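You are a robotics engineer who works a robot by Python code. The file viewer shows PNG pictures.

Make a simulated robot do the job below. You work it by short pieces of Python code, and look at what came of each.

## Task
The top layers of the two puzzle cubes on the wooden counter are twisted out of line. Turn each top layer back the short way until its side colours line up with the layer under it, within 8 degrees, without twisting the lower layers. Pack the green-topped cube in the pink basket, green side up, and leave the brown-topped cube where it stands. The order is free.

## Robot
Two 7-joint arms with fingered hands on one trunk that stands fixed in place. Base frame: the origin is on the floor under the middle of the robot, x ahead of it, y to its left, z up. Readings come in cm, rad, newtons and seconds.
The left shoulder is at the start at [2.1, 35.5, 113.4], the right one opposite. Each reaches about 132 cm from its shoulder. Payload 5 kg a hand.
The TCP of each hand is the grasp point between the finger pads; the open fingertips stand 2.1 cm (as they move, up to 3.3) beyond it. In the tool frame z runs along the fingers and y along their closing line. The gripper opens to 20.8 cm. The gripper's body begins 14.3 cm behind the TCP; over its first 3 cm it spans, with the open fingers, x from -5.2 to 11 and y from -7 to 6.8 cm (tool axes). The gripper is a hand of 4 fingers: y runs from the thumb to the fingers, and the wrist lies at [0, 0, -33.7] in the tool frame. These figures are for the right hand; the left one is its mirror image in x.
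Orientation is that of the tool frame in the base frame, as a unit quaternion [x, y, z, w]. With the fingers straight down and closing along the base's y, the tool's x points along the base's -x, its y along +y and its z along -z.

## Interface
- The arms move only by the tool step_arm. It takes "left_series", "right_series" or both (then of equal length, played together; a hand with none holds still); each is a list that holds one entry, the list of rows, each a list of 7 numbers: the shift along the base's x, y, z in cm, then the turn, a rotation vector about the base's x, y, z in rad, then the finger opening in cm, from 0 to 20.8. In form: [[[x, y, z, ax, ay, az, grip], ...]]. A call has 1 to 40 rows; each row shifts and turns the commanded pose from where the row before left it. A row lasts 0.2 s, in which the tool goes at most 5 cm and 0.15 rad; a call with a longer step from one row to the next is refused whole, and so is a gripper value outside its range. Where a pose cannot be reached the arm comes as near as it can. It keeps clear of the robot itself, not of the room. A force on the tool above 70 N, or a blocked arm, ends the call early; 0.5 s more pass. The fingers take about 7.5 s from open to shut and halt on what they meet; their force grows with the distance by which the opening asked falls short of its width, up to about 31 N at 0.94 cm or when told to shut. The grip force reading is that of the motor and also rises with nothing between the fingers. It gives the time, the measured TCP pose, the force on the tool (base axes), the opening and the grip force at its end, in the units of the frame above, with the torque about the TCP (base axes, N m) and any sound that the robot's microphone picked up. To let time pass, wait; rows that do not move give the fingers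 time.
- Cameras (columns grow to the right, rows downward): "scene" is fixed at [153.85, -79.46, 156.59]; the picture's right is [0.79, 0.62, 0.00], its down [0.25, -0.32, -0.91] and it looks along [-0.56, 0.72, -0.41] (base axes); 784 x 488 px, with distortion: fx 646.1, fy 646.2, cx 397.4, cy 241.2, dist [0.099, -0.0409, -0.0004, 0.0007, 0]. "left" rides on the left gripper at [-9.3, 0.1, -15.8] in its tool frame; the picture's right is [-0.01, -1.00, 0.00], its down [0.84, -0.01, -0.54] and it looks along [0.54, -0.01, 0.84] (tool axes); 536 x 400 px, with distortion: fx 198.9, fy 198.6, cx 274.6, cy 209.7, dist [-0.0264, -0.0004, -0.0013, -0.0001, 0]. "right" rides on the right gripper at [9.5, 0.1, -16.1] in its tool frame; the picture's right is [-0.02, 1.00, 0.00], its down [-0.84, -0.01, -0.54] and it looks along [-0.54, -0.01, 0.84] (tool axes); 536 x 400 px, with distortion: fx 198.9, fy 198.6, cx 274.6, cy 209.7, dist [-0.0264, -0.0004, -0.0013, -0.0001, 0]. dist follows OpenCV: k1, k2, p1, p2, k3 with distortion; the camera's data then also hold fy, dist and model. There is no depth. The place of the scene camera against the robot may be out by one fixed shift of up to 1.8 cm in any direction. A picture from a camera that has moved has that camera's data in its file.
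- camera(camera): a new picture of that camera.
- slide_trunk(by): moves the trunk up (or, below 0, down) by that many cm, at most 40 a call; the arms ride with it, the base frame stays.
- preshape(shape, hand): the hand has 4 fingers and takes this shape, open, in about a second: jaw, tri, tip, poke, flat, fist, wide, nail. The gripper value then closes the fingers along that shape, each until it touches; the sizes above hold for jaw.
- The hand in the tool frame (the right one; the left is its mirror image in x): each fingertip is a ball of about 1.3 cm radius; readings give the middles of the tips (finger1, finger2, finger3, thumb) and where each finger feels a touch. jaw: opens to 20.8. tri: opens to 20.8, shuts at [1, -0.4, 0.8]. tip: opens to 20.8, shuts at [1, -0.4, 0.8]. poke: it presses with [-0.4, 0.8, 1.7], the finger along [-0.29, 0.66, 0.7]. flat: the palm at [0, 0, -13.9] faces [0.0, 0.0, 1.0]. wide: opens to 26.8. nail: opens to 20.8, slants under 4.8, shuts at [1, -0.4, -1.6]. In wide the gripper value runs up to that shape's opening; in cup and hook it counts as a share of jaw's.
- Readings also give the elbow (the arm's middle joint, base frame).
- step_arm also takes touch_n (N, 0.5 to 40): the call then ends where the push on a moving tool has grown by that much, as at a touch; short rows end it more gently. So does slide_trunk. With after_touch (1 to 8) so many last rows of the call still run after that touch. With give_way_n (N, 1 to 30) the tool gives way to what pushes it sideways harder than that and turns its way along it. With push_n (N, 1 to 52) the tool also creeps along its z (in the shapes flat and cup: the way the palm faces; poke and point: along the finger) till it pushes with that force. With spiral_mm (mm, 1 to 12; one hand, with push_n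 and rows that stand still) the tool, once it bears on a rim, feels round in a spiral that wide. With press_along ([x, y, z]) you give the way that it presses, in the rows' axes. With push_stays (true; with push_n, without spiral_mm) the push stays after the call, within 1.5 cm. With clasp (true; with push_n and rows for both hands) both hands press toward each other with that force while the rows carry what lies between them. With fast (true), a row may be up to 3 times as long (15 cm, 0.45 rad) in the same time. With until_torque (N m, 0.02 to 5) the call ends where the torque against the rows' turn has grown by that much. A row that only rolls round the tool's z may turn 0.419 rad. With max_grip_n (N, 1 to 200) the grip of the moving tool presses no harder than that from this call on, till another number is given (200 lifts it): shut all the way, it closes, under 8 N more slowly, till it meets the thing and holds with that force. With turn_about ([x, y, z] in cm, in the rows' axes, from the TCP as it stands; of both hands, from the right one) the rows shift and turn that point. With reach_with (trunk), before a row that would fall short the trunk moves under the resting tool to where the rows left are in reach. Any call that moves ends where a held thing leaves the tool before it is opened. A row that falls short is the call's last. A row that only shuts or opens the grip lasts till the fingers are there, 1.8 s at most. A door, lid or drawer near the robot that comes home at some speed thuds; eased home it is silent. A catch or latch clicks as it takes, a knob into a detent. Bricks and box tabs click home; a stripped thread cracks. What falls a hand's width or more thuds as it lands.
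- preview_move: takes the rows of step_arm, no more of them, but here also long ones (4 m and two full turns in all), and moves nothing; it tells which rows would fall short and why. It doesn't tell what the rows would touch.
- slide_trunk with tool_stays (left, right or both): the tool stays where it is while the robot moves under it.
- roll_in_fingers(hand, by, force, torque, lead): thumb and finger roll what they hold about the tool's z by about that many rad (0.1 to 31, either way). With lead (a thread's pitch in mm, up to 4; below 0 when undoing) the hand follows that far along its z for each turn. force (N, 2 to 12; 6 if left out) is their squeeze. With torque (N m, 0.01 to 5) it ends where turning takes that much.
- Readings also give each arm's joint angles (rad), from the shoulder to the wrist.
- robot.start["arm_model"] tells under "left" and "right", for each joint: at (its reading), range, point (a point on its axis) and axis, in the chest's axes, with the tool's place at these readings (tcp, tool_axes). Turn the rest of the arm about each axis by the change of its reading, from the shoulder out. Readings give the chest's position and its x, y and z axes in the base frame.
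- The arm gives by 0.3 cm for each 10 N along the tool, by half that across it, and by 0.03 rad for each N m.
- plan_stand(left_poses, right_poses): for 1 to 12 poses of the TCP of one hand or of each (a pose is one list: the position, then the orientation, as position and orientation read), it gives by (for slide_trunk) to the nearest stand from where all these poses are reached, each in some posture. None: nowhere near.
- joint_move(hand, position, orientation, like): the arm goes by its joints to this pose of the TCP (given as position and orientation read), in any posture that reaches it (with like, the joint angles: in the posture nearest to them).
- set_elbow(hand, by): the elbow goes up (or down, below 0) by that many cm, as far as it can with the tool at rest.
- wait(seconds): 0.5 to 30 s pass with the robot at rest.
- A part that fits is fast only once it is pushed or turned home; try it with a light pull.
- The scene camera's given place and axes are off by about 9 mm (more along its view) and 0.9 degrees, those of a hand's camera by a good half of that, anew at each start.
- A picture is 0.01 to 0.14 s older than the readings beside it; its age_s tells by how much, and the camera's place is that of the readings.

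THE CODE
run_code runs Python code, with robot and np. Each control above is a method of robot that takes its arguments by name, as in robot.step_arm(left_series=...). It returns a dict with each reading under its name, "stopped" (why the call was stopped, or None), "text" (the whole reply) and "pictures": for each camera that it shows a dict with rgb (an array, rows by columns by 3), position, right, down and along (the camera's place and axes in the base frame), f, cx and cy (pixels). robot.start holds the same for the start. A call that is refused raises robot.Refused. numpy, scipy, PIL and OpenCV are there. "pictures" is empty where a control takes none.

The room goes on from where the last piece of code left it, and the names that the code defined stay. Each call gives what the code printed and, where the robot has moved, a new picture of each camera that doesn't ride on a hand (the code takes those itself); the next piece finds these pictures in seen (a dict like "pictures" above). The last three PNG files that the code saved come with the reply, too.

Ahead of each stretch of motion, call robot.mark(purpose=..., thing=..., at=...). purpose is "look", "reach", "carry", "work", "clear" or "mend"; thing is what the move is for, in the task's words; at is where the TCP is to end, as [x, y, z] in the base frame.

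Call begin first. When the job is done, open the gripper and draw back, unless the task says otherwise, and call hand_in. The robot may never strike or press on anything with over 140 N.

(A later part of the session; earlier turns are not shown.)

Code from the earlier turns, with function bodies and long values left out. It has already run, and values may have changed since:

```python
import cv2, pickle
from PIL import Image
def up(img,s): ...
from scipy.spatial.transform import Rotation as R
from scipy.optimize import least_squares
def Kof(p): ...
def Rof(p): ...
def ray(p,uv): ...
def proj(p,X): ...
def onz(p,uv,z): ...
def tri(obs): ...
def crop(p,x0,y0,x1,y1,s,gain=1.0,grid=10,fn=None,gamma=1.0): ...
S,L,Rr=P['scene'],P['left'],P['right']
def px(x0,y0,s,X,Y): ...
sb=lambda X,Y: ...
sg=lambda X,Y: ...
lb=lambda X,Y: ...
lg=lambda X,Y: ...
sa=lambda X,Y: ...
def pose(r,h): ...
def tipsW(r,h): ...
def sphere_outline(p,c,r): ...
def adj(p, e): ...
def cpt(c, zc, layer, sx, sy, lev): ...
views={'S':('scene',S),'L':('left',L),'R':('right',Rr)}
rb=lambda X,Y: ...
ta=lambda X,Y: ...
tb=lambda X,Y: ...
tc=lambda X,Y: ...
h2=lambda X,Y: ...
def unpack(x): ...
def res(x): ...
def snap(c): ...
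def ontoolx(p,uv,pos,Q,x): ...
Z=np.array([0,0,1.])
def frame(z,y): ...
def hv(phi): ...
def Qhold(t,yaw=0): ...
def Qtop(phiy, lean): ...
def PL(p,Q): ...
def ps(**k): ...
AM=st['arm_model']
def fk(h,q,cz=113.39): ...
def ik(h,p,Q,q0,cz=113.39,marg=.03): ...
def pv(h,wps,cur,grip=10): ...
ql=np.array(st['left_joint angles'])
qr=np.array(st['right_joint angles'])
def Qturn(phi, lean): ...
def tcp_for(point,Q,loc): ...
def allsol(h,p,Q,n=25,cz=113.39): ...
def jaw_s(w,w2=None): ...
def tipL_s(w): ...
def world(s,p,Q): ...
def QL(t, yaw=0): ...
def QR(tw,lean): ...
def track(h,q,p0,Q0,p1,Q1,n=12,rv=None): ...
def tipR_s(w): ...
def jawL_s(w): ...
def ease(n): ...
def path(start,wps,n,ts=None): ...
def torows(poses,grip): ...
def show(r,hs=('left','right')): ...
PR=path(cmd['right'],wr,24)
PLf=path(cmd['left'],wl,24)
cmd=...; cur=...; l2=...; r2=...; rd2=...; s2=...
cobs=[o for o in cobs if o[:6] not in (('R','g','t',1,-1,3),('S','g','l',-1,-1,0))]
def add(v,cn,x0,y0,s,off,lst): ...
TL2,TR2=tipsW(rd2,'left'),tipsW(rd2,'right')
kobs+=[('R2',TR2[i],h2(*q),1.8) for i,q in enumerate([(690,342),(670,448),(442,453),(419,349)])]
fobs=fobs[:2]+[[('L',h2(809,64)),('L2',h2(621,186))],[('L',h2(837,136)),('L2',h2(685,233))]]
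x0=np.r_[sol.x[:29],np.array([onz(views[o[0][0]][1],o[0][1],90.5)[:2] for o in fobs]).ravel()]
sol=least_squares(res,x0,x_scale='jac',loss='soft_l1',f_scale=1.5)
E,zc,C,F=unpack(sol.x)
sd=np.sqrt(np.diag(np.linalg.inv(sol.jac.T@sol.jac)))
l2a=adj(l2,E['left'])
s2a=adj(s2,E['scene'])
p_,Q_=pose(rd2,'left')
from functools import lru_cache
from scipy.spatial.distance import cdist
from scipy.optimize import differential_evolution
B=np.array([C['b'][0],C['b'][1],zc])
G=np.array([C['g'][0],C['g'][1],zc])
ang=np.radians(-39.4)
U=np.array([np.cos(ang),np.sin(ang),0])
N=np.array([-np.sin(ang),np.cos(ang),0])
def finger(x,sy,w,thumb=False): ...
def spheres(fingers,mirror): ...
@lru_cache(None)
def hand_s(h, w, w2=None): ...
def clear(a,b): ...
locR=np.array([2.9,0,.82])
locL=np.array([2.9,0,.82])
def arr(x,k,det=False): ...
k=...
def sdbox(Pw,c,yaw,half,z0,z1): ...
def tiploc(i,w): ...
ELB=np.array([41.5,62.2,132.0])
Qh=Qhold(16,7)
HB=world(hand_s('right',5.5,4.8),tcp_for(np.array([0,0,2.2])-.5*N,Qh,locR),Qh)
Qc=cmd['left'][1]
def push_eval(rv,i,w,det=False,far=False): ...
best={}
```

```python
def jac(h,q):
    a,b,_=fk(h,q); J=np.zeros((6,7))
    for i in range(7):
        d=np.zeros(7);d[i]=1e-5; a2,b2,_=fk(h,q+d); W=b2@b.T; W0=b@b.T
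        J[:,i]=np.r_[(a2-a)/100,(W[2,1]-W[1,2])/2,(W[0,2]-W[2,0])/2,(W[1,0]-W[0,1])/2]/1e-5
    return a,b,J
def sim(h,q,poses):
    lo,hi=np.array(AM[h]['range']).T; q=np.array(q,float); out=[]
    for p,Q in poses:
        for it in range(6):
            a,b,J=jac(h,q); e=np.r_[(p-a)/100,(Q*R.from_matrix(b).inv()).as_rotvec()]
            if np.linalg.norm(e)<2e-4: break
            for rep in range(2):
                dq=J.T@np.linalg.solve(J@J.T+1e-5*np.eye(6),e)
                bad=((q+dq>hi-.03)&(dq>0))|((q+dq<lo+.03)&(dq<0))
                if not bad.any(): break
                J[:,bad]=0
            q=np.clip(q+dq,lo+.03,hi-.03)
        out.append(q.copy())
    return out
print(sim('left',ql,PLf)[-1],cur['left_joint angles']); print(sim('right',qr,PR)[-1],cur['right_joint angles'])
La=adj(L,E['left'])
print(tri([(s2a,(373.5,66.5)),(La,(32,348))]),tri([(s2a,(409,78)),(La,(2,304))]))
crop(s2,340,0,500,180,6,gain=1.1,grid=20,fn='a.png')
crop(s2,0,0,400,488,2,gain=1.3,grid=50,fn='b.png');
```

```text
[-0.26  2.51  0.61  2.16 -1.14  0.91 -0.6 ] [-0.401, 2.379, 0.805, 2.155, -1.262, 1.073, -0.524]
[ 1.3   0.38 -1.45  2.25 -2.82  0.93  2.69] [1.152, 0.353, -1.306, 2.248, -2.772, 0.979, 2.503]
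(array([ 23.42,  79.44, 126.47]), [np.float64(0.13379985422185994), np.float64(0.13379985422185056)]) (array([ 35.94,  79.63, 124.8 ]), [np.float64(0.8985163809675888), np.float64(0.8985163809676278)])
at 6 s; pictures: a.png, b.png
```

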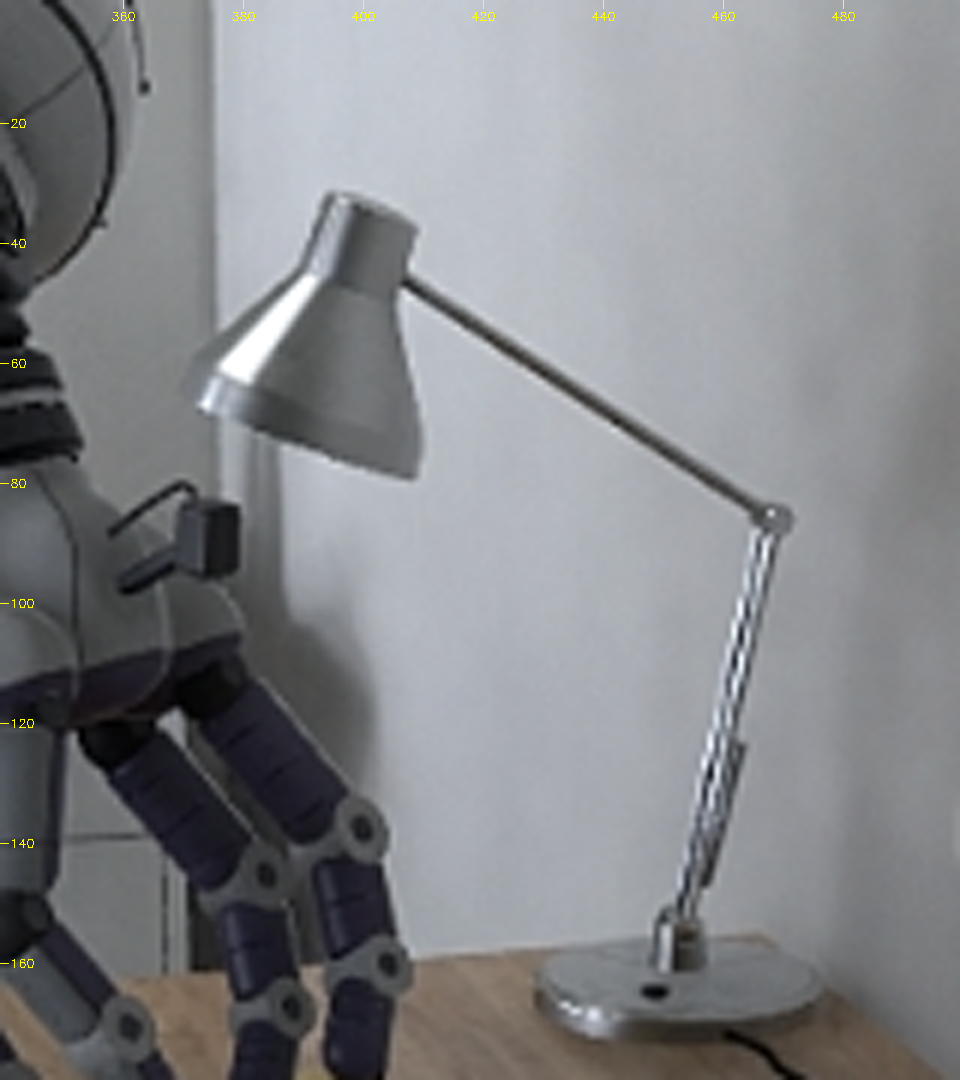

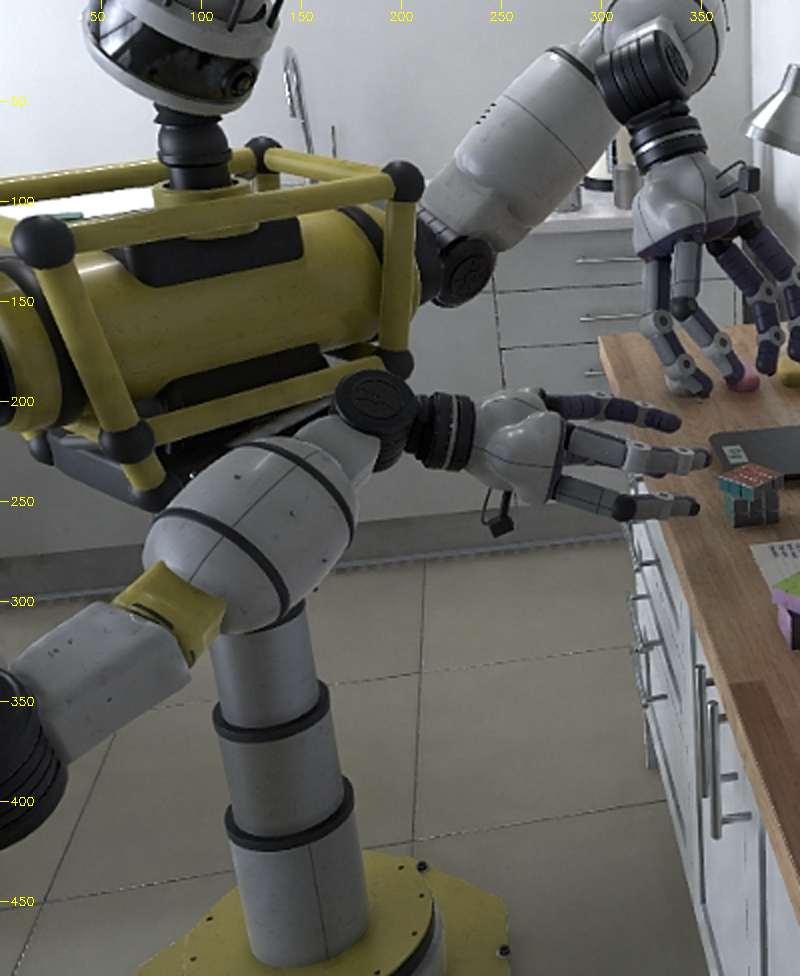

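```python
LAMP=np.array([[29.7,79.5,126.5,6.8],[30.6,80.7,131.5,4.8],[31.5,82,137,3.5]])
SH=np.array([2.14,35.59,113.4])
def armS(el,wr_):
    o=[np.r_[SH+(el-SH)*s,8.5] for s in (.4,.55,.7,.8)]+[np.r_[el,7.8]]
    o+=[np.r_[el+(wr_-el)*s,r_] for s,r_ in ((.15,7),(.3,7),(.45,9),(.58,10.2),(.7,9),(.85,6),(1,6.5))]
    return np.array(o)
def lampc(el,wr_): return clear(armS(np.array(el),np.array(wr_)),LAMP)[0]
def elbows(w):
    d=w-SH;D=np.linalg.norm(d);d/=D;a=(51.1**2-47.2**2+D*D)/(2*D);rr=np.sqrt(max(51.1**2-a*a,0))
    e1=Z-d*d[2];e1/=np.linalg.norm(e1);e2=np.cross(e1,d); t=np.radians(np.arange(0,100,2.))
    return SH+a*d+rr*(np.outer(np.cos(t),e1)+np.outer(np.sin(t),e2))
def elbow_at(w,y):
    e=elbows(w); return e[np.abs(e[:,1]-y).argmin()]
def wrist(p,Q): return p+Q.apply([0,0,-33.7])
print('now',lampc(cur['left_elbow'],wrist(*cmd['left'])))
def push_eval2(Q,C0,det=False,w=7.8):
    i=1;s=hand_s('left',w); c=[];cc=[];ct=[];lc=[];reach=0
    for a_,rad,h in ((102,5.1,9),(102,5.1,4.1),(80,4.6,4.1),(62,4.6,4.1),(65,5.6,5),(70,6,9)):
        p=tcp_for(rad*hv(a_)+[0,0,h],Q,tiploc(i,w)); b=world(s,p,Q); c.append(clear(HB,b)[0])
        m=np.ones(len(b),bool); m[21*i+17:21*i+21]=False
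        cc.append(sdbox(b[m],[0,0],ang+np.radians(np.clip(a_-62,0,35.7)*(a_>75)),[2.78,2.78],3.7,5.56).min())
        ct.append((b[:,2]-b[:,3]).min()); w_=wrist(C0+p,Q); lc.append(lampc(elbow_at(w_,72),w_)); reach=max(reach,np.linalg.norm(w_-ELB))
    return np.array([min(c),min(cc),min(ct),min(lc),reach])
def f(rv):
    c,cc,ct,lc,_=push_eval2(R.from_rotvec(rv)*Qc,B)
    return -min(c,1.9)+3*max(0,.6-cc)+3*max(0,2.6-ct)+.8*np.linalg.norm(rv)+.5*max(0,6-lc)
s_=differential_evolution(f,[(-1.,1.)]*3,maxiter=25,popsize=10,seed=1,polish=False)
QpB=R.from_rotvec(s_.x)*Qc; M=np.array([U,N,Z])@QpB.as_matrix()
print(s_.x,push_eval2(QpB,B),'z',M[:,2],'y',M[:,1])
p=tcp_for(B+4.6*hv(62)+[0,0,4.1],QpB,tiploc(1,7.8))
print('tips',(np.array([p+QpB.apply(tiploc(i,7.8)) for i in range(4)])-B)@np.array([U,N,Z]).T,'cam',(p+QpB.apply([-9.3,0,-15.8])-B)@np.array([U,N,Z]).T)
q=sim('left',cur['left_joint angles'],path(cmd['left'],[(p,QpB)],12))[-1];f_=fk('left',q)[2];print(q,f_[3],f_[5],lampc(f_[3],f_[5]))
ph=tcp_for(B-.5*N+[0,0,2.25],Qh,locR)
print(pv('right',[(ph,Qh)],cur,7.5))
```

```text
now 9.398775326091148
[-0.88  0.26  0.49] [ 1.9   0.59  2.72  3.63 22.67] z [ 0.68 -0.19 -0.71] y [-0.68  0.17 -0.71]
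tips [[ 3.64  9.67  4.  ]
 [ 2.16  4.06  4.1 ]
 [ 9.28  2.31 11.47]
 [10.76  7.91 11.37]] cam [-2.52 18.18 19.32]
[-0.75  2.06  0.77  2.01 -1.01  0.62 -0.33] [ 22.18  79.23 130.84] [ 58.46  50.06 123.17] -7.797588094424841
every row is in reach
right fingertips at the last pose, as now bent (base frame): [[58.3, 32.4, 93.3], [59.2, 33.7, 98.9], [69.3, 27.3, 98.9], [68.5, 25.9, 93.3]]
at 6 s; pictures: scene
```

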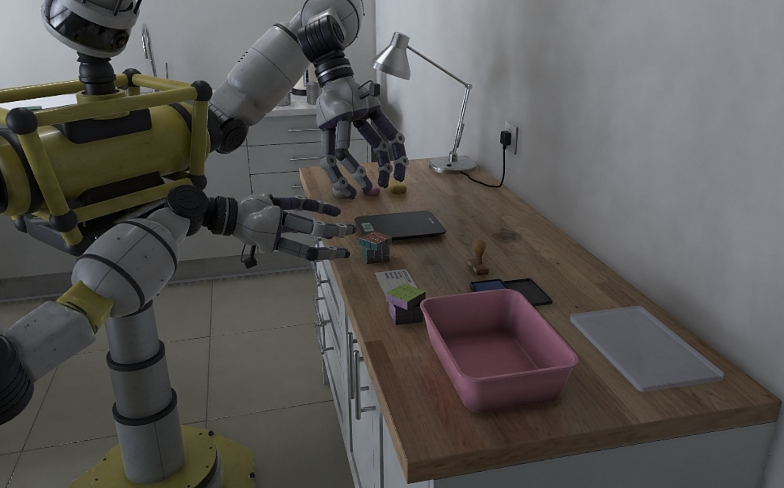

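```python
UNZ=np.array([U,N,Z])
def Rz(d): return R.from_rotvec([0,0,np.radians(d)])
def push_eval3(Q0,dy,i,C0,w=7.8):
    s=hand_s('left',w); c=[];cc=[];ct=[];ws=[]; off=180 if i>=2 else 0
    for a_,rad,h in ((102,5.1,13),(102,5.1,10),(102,5.1,7),(102,5.1,4.1),(80,4.6,4.1),(62,4.6,4.1),(68,5.3,5),(72,5.3,8),(72,5.3,11)):
        Q=Rz(dy*min(1,(102-a_)/40+(h>4.5 and a_<100)))*Q0
        p=tcp_for(rad*hv(a_+off)+[0,0,h],Q,tiploc(i,w)); b=world(s,p,Q); c.append(clear(HB,b)[0])
        m=np.ones(len(b),bool); m[21*i+17:21*i+21]=False
        cc.append(sdbox(b[m],[0,0],ang+np.radians(np.clip(a_-62,0,35.7)*(a_>75)),[2.78,2.78],3.7,5.56).min())
        cc.append(sdbox(b[m],[0,0],ang,[2.78,2.78],0,3.7).min())
        ct.append((b[:,2]-b[:,3]).min()); ws.append(wrist(C0+p,Q))
    return np.array(c),min(cc),min(ct),np.array(ws)
sols={}
for i in (0,1,2,3):
    def f(x):
        c,cc,ct,ws=push_eval3(R.from_rotvec(x[:3])*Qc,x[3],i,B)
        return -min(c.min(),1.9)+3*max(0,.6-cc)+3*max(0,2.4-ct)+.4*np.linalg.norm(x[:3])+.3*max(0,ws[:,1].max()-37)
    s_=differential_evolution(f,[(-1.1,1.1)]*3+[(-36,0)],maxiter=25,popsize=8,seed=1,polish=False)
    Q0=R.from_rotvec(s_.x[:3])*Qc; dy=s_.x[3]; M=UNZ@Q0.as_matrix(); sols[i]=(Q0,dy)
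    c,cc,ct,ws=push_eval3(Q0,dy,i,B)
    print(i,s_.x,c,round(cc,2),round(ct,2),'z',M[:,2],'y',M[:,1],ws[3],ws[5])
    off=180 if i>=2 else 0; Q1=Rz(dy)*Q0
    wp=[(tcp_for(B+5.1*hv(102+off)+[0,0,4.1],Q0,tiploc(i,7.8)),Q0),(tcp_for(B+4.6*hv(62+off)+[0,0,4.1],Q1,tiploc(i,7.8)),Q1)]
    q=sim('left',cur['left_joint angles'],path(cmd['left'],wp,12))[-1];f_=fk('left',q)[2];print('    ',q,f_[3],f_[5],lampc(f_[3],f_[5]))
```

```text
0 [-0.18  1.09 -0.98 -3.23] [4.79 3.06 2.65 1.61 1.37 1.6  2.01 1.37 2.52] 1.77 2.82 z [-0.48 -0.5  -0.72] y [ 0.13  0.77 -0.62] [ 85.49  36.8  124.17] [ 87.52  32.94 124.17]
     [-1.12  2.51  1.07  1.42 -0.65  1.95 -1.88] [ 41.71  63.14 130.29] [ 80.58  37.03 124.45] 6.045810375646938
1 [ -0.32   0.23   0.7  -16.25] [4.77 2.98 1.41 1.37 1.47 1.45 1.52 1.37 2.52] 0.6 2.83 z [ 0.28  0.12 -0.95] y [-0.94  0.23 -0.24] [ 61.2   34.52 129.87] [ 63.46  33.08 129.87]
     [-0.72  2.47  0.79  1.89 -1.11  0.96 -0.28] [ 31.54  65.42 142.66] [ 63.44  33.09 129.89] 6.216735849048025
2 [ 0.06  0.21 -0.69 -8.88] [ 1.9  -0.4  -0.56 -0.43  0.64 -0.25 -0.14  0.99  1.96] 0.73 2.44 z [ 0.27 -0.06 -0.96] y [ 0.09  0.99 -0.04] [ 61.2   34.12 128.97] [ 60.72  36.79 128.97]
     [-0.8   2.3   0.92  1.97 -1.08  1.09 -1.6 ] [ 29.79  71.54 136.91] [ 60.71  36.8  128.99] -1.9334485403995636
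3 [ 0.31  0.96 -0.26 -2.49] [ 3.55  1.43  0.22 -1.39 -0.03 -1.04 -1.36 -1.44  1.22] 0.61 2.83 z [-0.48 -0.08 -0.87] y [-0.27  0.96  0.06] [ 75.81  22.14 126.96] [ 73.77  24.27 126.96]
     [-1.12  2.53  1.21  1.64 -1.02  1.93 -1.04] [ 42.22  61.9  131.06] [ 72.45  25.87 127.23] 7.479920045101243
at 6 s; pictures: none, as the robot has not moved
```

```python
Qh=Qhold(15,7); HB=world(hand_s('right',5.5,4.8),tcp_for(np.array([0,0,2.15])-1.0*N,Qh,locR),Qh)
def f(x):
    c,cc,ct,ws=push_eval3(R.from_rotvec(x[:3])*Qc,x[3],1,B)
    return -min(c.min(),1.8)+3*max(0,.9-cc)+3*max(0,2.4-ct)+.4*np.linalg.norm(x[:3])+.3*max(0,ws[:,1].max()-35.5)
s_=differential_evolution(f,[(-.7,0),(-.1,.6),(.3,1.1),(-20,0)],maxiter=25,popsize=8,seed=1,polish=False)
QB0=R.from_rotvec(s_.x[:3])*Qc; dyB=s_.x[3]; print(s_.x,push_eval3(QB0,dyB,1,B)[:3],(UNZ@QB0.as_matrix()).T)
tl=np.array(cur['left_fingertips'][1])
wl=[(tcp_for(B+5.2*hv(103)+[0,0,11.5],QB0,tl),QB0)]
ph=tcp_for(B-1.0*N+[0,0,2.17],Qh,locR)
wr=[(ph-4.5*N+[0,0,.5],Qh),(ph,Qh)]
n=12
PR=path(cmd['right'],wr,n);PLf=path(cmd['left'],wl,n)
gr=np.r_[np.full(5,9.0),np.linspace(8.6,6.4,7)]
print('hands',np.array([clear(world(hand_s('right',round(g,1)),*a),world(hand_s('left',7.8),*b))[0] for g,a,b in zip(gr,PR[1:],PLf[1:])]))
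print('cube',np.array([min(sdbox(world(hand_s('right',round(g,1)),*a),B,C['b'][4],[2.78,2.78],zc+3.7,zc+5.56).min(),sdbox(world(hand_s('right',round(g,1)),*a),B,C['b'][3],[2.78,2.78],zc,zc+3.7).min()) for g,a in zip(gr,PR[1:])]))
qs=sim('left',cur['left_joint angles'],PLf); print('lamp',np.array([lampc(*fk('left',q)[2][[3,5]]) for q in qs]),fk('left',qs[-1])[2][3])
rr_=torows(PR,gr);rl_=torows(PLf,8.0)
print(robot.preview_move(left_series=[rl_],right_series=[rr_])['text'])
```

```text
[ -0.24   0.53   0.71 -15.24] (array([4.51, 2.6 , 2.01, 2.83, 2.82, 2.31, 2.45, 1.8 , 2.84]), np.float64(0.8828747432790449), np.float64(2.404297567427725)) [[-0.23 -0.97  0.07]
 [-0.97  0.22 -0.09]
 [ 0.07 -0.09 -0.99]]
hands [5.88 5.73 5.52 5.23 4.9  4.48 4.08 3.76 3.52 3.41 3.31 3.31]
cube [5.08 4.69 4.14 3.47 2.84 2.14 1.53 1.18 0.93 0.57 0.42 0.35]
lamp [ 9.48  9.5   9.54  9.6   9.68  9.75  9.84  9.94 10.06  9.37  9.58  9.37  9.46] [ 33.34  62.43 143.68]
every row is in reach
left fingertips at the last pose, as now bent (base frame): [[70.6, 37.6, 102.2], [66.0, 34.1, 102.7], [72.3, 25.9, 103.6], [77.0, 29.5, 103.2]]
right fingertips at the last pose, as now bent (base frame): [[58.0, 31.9, 93.2], [58.8, 33.1, 98.8], [69.0, 26.7, 98.8], [68.2, 25.4, 93.2]]
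at 6 s; pictures: scene
```

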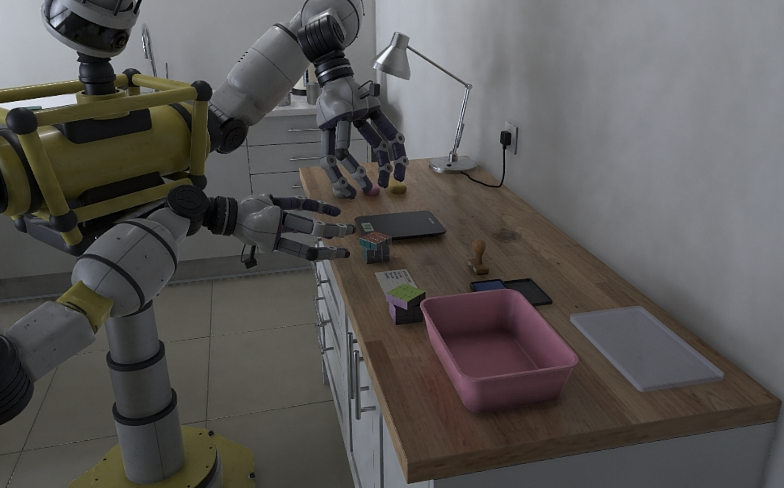

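```python
def go(PLf=None,gl=None,PR=None,gr=None,quiet=False,**kw):
    global cur
    a={}
    if PLf is not None: a['left_series']=[torows(PLf,gl)]
    if PR is not None: a['right_series']=[torows(PR,gr)]
    t=robot.preview_move(**a)['text']
    if not t.startswith('every row'): print('NOT MOVED',t); raise RuntimeError('preview')
    cur=robot.step_arm(**a,**kw)
    for h,P_ in (('left',PLf),('right',PR)):
        if P_ is not None: cmd[h]=P_[-1] if cur['stopped'] is None else pose(cur,h)
    if not quiet:
        show(cur)
        for h in ('left','right'):
            p,Q=pose(cur,h); print(h,'err',p-cmd[h][0],np.degrees((Q*cmd[h][1].inv()).as_rotvec()))
    print('lamp',round(lampc(cur['left_elbow'],wrist(*pose(cur,'left'))),1))
    return cur
gr=np.r_[np.full(5,9.0),np.linspace(8.6,6.6,7)]
robot.mark(purpose='reach',thing='brown-topped cube',at=[float(v) for v in ph])
go(PLf,8.0,PR,gr)
s3,l3,r3=snap('scene'),snap('left'),snap('right'); rd3=cur
def overlay(p,cam,c,x0,y0,x1,y1,s,gain=1.2,gamma=.9,draw=True,zc_=None):
    im=crop(p,x0,y0,x1,y1,s,gain=gain,gamma=gamma); pa=adj(p,E[cam]); zc_=zc if zc_ is None else zc_
    if draw:
        for l,levs in (('l',(0,2)),('t',(2,3))):
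            for lev in levs:
                for sx in (-1,1):
                    for sy in (-1,1):
                        u=(proj(pa,cpt(c,zc_,l,sx,sy,lev))[0]-[x0,y0]+.5)*s
                        cv2.circle(im,(int(u[0]),int(u[1])),3,(255,0,0) if l=='t' else (0,0,255),-1)
    return im
print((tipsW(cur,'right')-B)@UNZ.T); print((tipsW(cur,'left')-B)@UNZ.T)
crop(s3,290,130,460,300,6,gain=1.5,gamma=.8,grid=50,fn='a.png')
Image.fromarray(overlay(l3,'left',C['b'],130,150,370,350,5)).save('b.png')
Image.fromarray(overlay(r3,'right',C['b'],170,110,380,280,6)).save('c.png')
```

```text
stopped: None clock 9.0
  left_position: [71.42, 31.91, 103.93]
  left_orientation: [-0.318, 0.946, -0.053, -0.022]
  left_force: [-0.2, 0.9, -0.7]
  left_torque: [0.03, -0.03, 0.02]
  left_grip_width: 7.91
  left_finger_force: 0.0
  left_shape: jaw
  left_fingertips: [[-2.92, 5.16, 0.85], [2.93, 5.15, 0.91], [2.88, -5.2, 0.92], [-3.03, -5.12, 0.8]]
  left_joint angles: [-0.81, 2.484, 0.932, 1.602, -0.904, 1.386, -0.218]
  left_elbow: [34.24, 64.21, 140.62]
  right_position: [63.05, 28.57, 96.3]
  right_orientation: [-0.382, 0.695, 0.293, 0.534]
  right_force: [-0.3, -0.2, 0.5]
  right_torque: [0.0, 0.02, 0.04]
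  right_grip_width: 6.44
  right_finger_force: 0.1
  right_shape: tip
  right_fingertips: [[2.95, 4.5, 0.93], [-2.87, 4.51, 0.92], [-2.94, -4.59, 0.95], [2.88, -4.61, 0.92]]
  right_joint angles: [1.082, 0.23, -1.286, 2.046, -2.824, 0.897, 2.417]
  right_elbow: [47.07, -43.83, 90.3]
  left joints allow a turn about the tool's z of: [2.793, -3.316]
  right joints allow a turn about the tool's z of: [1.571, -5.585]
  chest position: [0.14, 0.04, 113.36]
left err [-0.02  0.04  0.25] [-0.11  0.07 -0.21]
right err [ 0.04 -0.03  0.07] [ 0.02 -0.06 -0.04]
lamp 6.6
[[-4.43 -1.45  2.16]
 [-4.62  0.03  7.78]
 [ 4.41  1.18  7.85]
 [ 4.62 -0.34  2.23]]
[[ 0.14 10.78 11.37]
 [-1.22  5.1  11.75]
 [ 8.83  2.79 12.63]
 [10.13  8.54 12.3 ]]
at 9 s; pictures: scene, a.png, b.png, c.png
```

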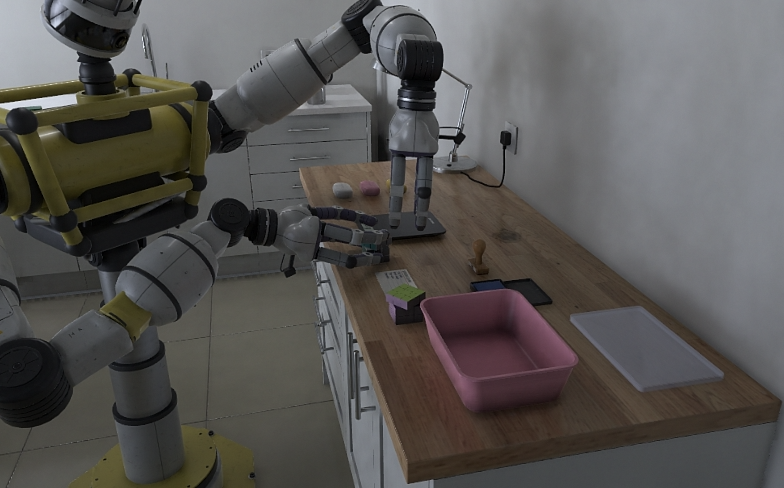

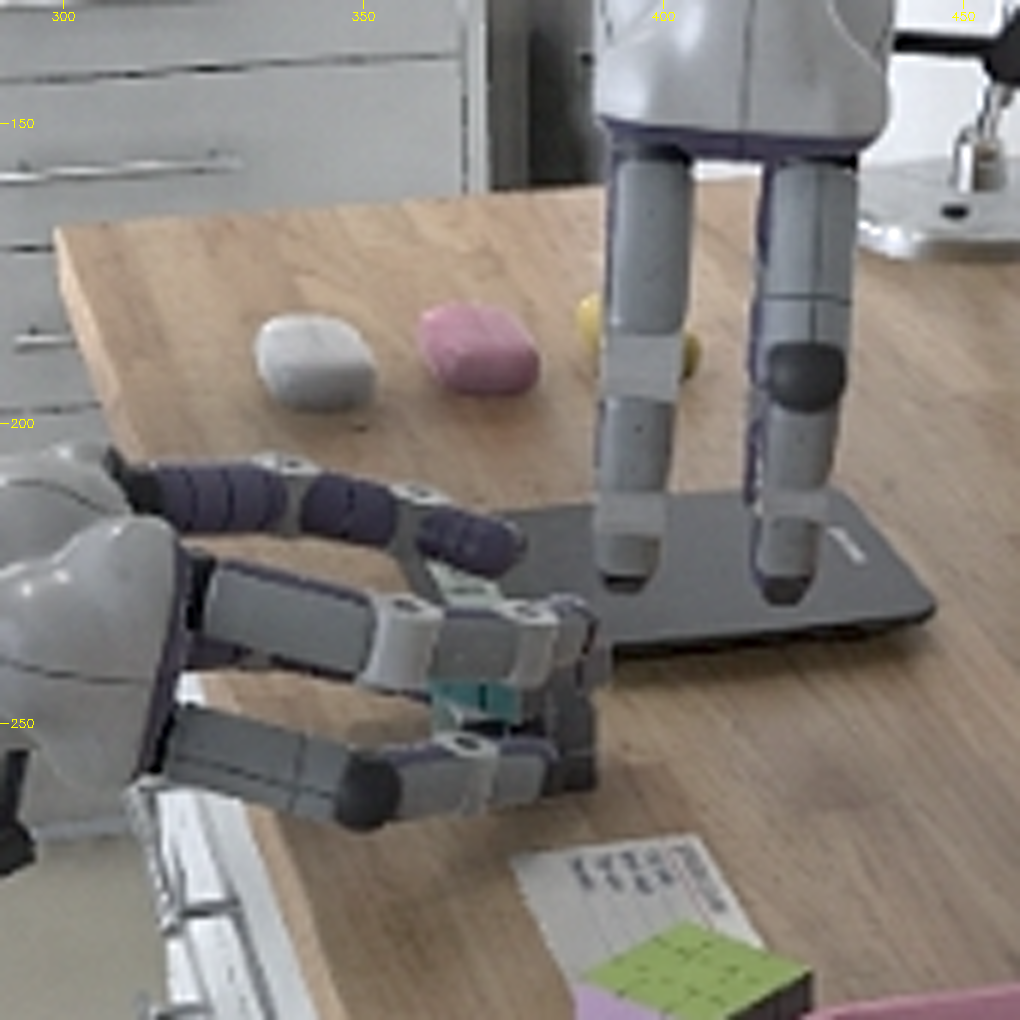

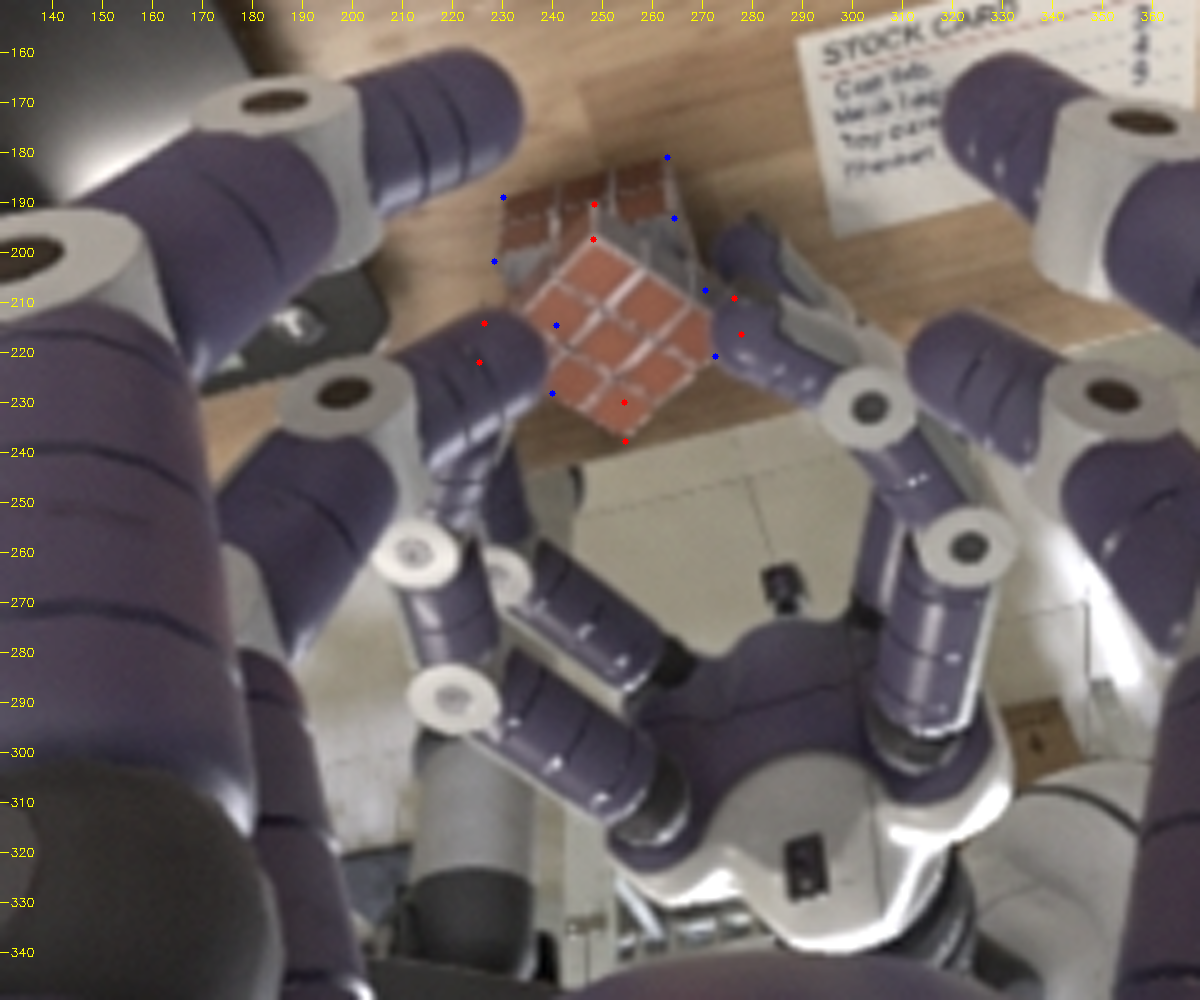

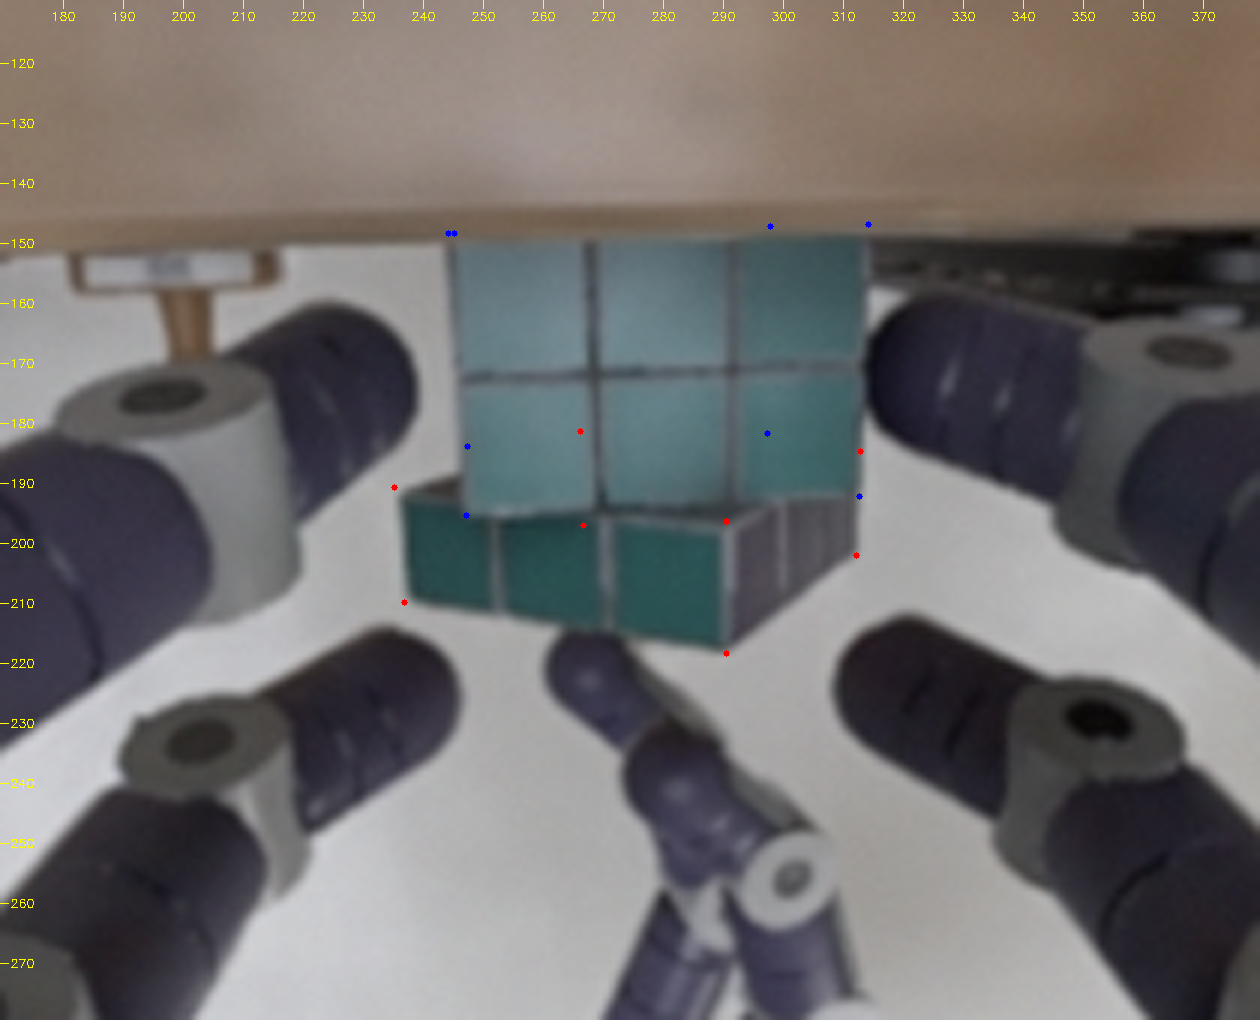

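```python
def hold(h,n): return [cmd[h]]*(n+1)
pL=tcp_for(B+5.2*hv(103)+[0,0,4.1],QB0,tl)
PLf=path(cmd['left'],[(pL,QB0)],8)
qs=sim('left',cur['left_joint angles'],PLf); print('lamp',np.array([lampc(*fk('left',q)[2][[3,5]]) for q in qs]))
robot.mark(purpose='reach',thing='brown-topped cube',at=[float(v) for v in pL])
go(PLf,8.0,hold('right',8),4.7)
s4,l4,r4=snap('scene'),snap('left'),snap('right'); rd4=cur
print((tipsW(cur,'right')-B)@UNZ.T); print((tipsW(cur,'left')-B)@UNZ.T)
Image.fromarray(overlay(l4,'left',C['b'],150,170,330,330,6)).save('b.png')
Image.fromarray(overlay(r4,'right',C['b'],170,110,380,280,6)).save('c.png')
```

```text
lamp [6.56 6.46 6.28 6.03 5.79 5.52 5.26 5.1  5.02]
stopped: None clock 11.1
  left_position: [71.3, 31.91, 96.55]
  left_orientation: [-0.322, 0.945, -0.052, -0.021]
  left_force: [-0.7, 0.3, -0.5]
  left_torque: [0.0, 0.01, -0.01]
  left_grip_width: 7.91
  left_finger_force: 0.1
  left_shape: jaw
  left_fingertips: [[-2.92, 5.16, 0.85], [2.93, 5.15, 0.91], [2.88, -5.2, 0.92], [-3.03, -5.12, 0.8]]
  left_joint angles: [-0.871, 2.471, 0.894, 1.665, -0.96, 1.281, -0.187]
  left_elbow: [35.42, 64.87, 138.25]
  right_position: [63.05, 28.58, 96.3]
  right_orientation: [-0.382, 0.695, 0.293, 0.534]
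  right_force: [-0.5, -0.2, -0.1]
  right_torque: [0.01, -0.02, 0.02]
  right_grip_width: 4.68
  right_finger_force: 2.4
  right_shape: tip
  right_fingertips: [[2.94, 3.95, 0.83], [-2.87, 3.2, 0.7], [-2.99, -3.14, 0.83], [2.89, -3.8, 0.93]]
  right_touch: [[2.98, 2.94, 0.77], -, -, [3.0, -2.79, 0.97]]
  right_joint angles: [1.08, 0.23, -1.286, 2.046, -2.826, 0.897, 2.419]
  right_elbow: [47.07, -43.83, 90.3]
  left joints allow a turn about the tool's z of: [2.793, -3.142]
  right joints allow a turn about the tool's z of: [1.571, -5.585]
  chest position: [0.14, 0.06, 113.41]
left err [-0.14  0.04  0.27] [0.04 0.02 0.26]
right err [ 0.04 -0.02  0.07] [ 0.02 -0.06 -0.04]
lamp 5.0
[[-3.87 -1.47  2.19]
 [-3.3  -0.02  7.84]
 [ 2.97  0.91  7.93]
 [ 3.81 -0.42  2.22]]
[[ 0.02 10.67  4.  ]
 [-1.3   4.98  4.37]
 [ 8.77  2.75  5.24]
 [10.03  8.52  4.92]]
at 11 s; pictures: scene, b.png, c.png
```

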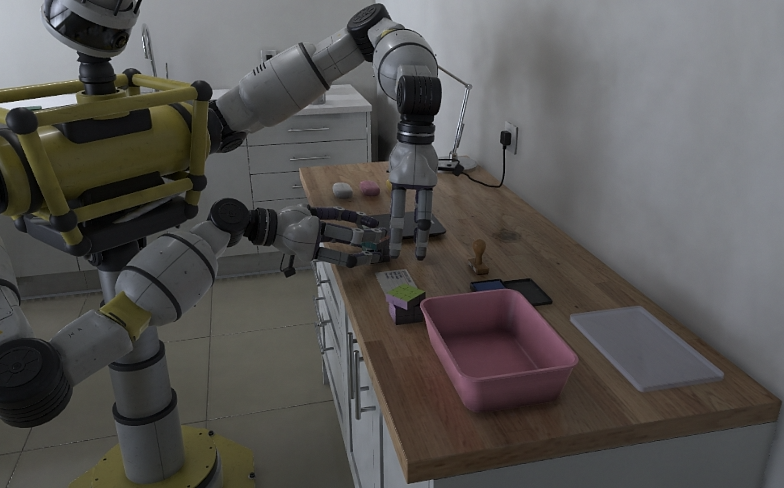

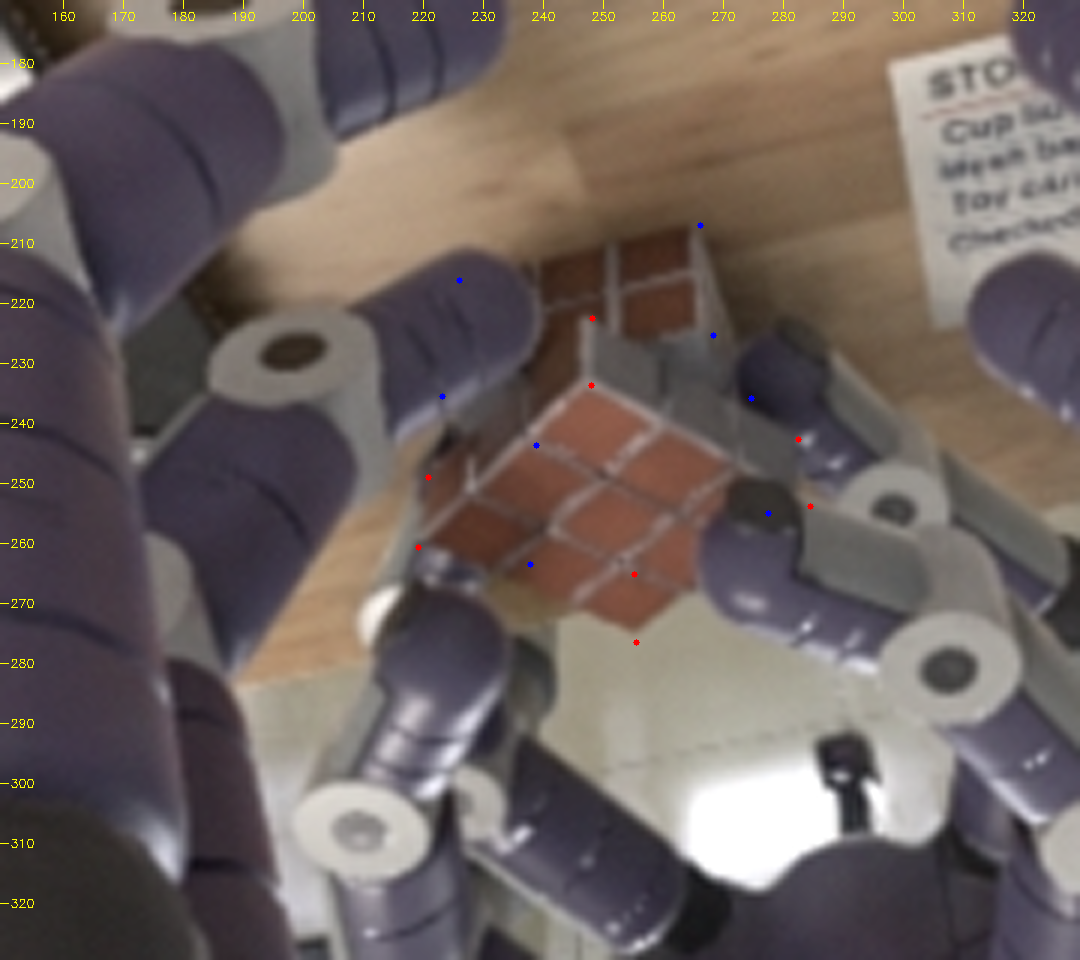

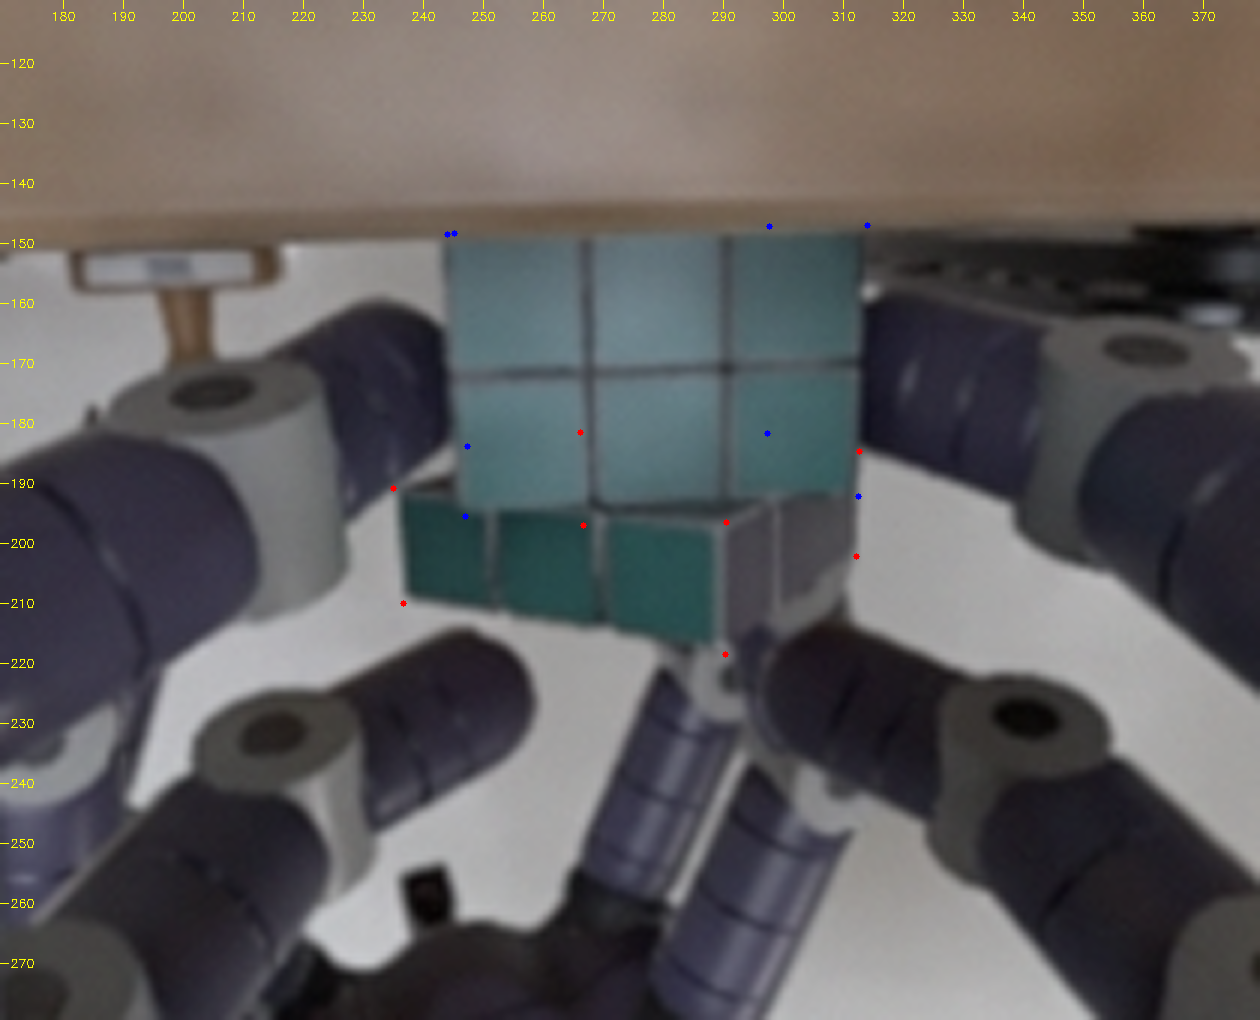

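```python
errL=np.array([-.1,.04,.26])
def Lpose(C0,a_,rad,h,Q): return (tcp_for(C0+rad*hv(a_)+[0,0,h],Q,tl)-errL,Q)
w=Lpose(B,100,4.7,4.05,QB0)
PLf=path(cmd['left'],[w],4)
robot.mark(purpose='reach',thing='top layer of the brown-topped cube',at=[float(v) for v in w[0]])
go(PLf,8.0,hold('right',4),3.6,max_grip_n=25)
s5,l5,r5=snap('scene'),snap('left'),snap('right'); rd5=cur
print((tipsW(cur,'right')-B)@UNZ.T); print((tipsW(cur,'left')-B)@UNZ.T)
Image.fromarray(overlay(l5,'left',C['b'],205,195,305,295,11)).save('b.png')
Image.fromarray(overlay(r5,'right',C['b'],225,135,325,235,11)).save('c.png')
```

```text
stopped: None clock 12.4
  left_position: [71.58, 31.21, 96.08]
  left_orientation: [-0.322, 0.945, -0.052, -0.021]
  left_force: [0.2, -0.1, -0.9]
  left_torque: [0.0, 0.05, -0.02]
  left_grip_width: 7.91
  left_finger_force: 0.0
  left_shape: jaw
  left_fingertips: [[-2.92, 5.16, 0.85], [2.93, 5.15, 0.91], [2.88, -5.2, 0.92], [-3.03, -5.12, 0.8]]
  left_joint angles: [-0.876, 2.482, 0.894, 1.663, -0.96, 1.272, -0.182]
  left_elbow: [36.17, 64.37, 138.34]
  right_position: [63.04, 28.58, 96.29]
  right_orientation: [-0.382, 0.695, 0.293, 0.534]
  right_force: [-1.1, 0.1, 0.0]
  right_torque: [-0.01, 0.01, -0.01]
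  right_grip_width: 4.06
  right_finger_force: 17.8
  right_shape: tip
  right_fingertips: [[2.92, 3.78, 0.81], [-2.88, 1.12, 0.05], [-2.87, -1.02, 0.02], [2.97, -3.75, 0.97]]
  right_touch: [[2.97, 2.89, 0.69], -, -, [2.96, -2.85, 0.88]]
  right_joint angles: [1.08, 0.23, -1.286, 2.046, -2.826, 0.897, 2.419]
  right_elbow: [47.07, -43.83, 90.3]
  left joints allow a turn about the tool's z of: [2.793, -3.142]
  right joints allow a turn about the tool's z of: [1.571, -5.585]
  chest position: [0.15, 0.06, 113.41]
left err [ 0.04 -0.06  0.11] [0.04 0.02 0.26]
right err [ 0.03 -0.02  0.06] [ 0.02 -0.06 -0.04]
lamp 5.7
[[-3.71 -1.47  2.21]
 [-1.17 -0.39  8.01]
 [ 0.96 -0.16  8.01]
 [ 3.75 -0.42  2.12]]
[[ 0.68 10.31  3.53]
 [-0.64  4.62  3.9 ]
 [ 9.43  2.39  4.77]
 [10.69  8.15  4.45]]
at 12 s; pictures: scene, b.png, c.png
```

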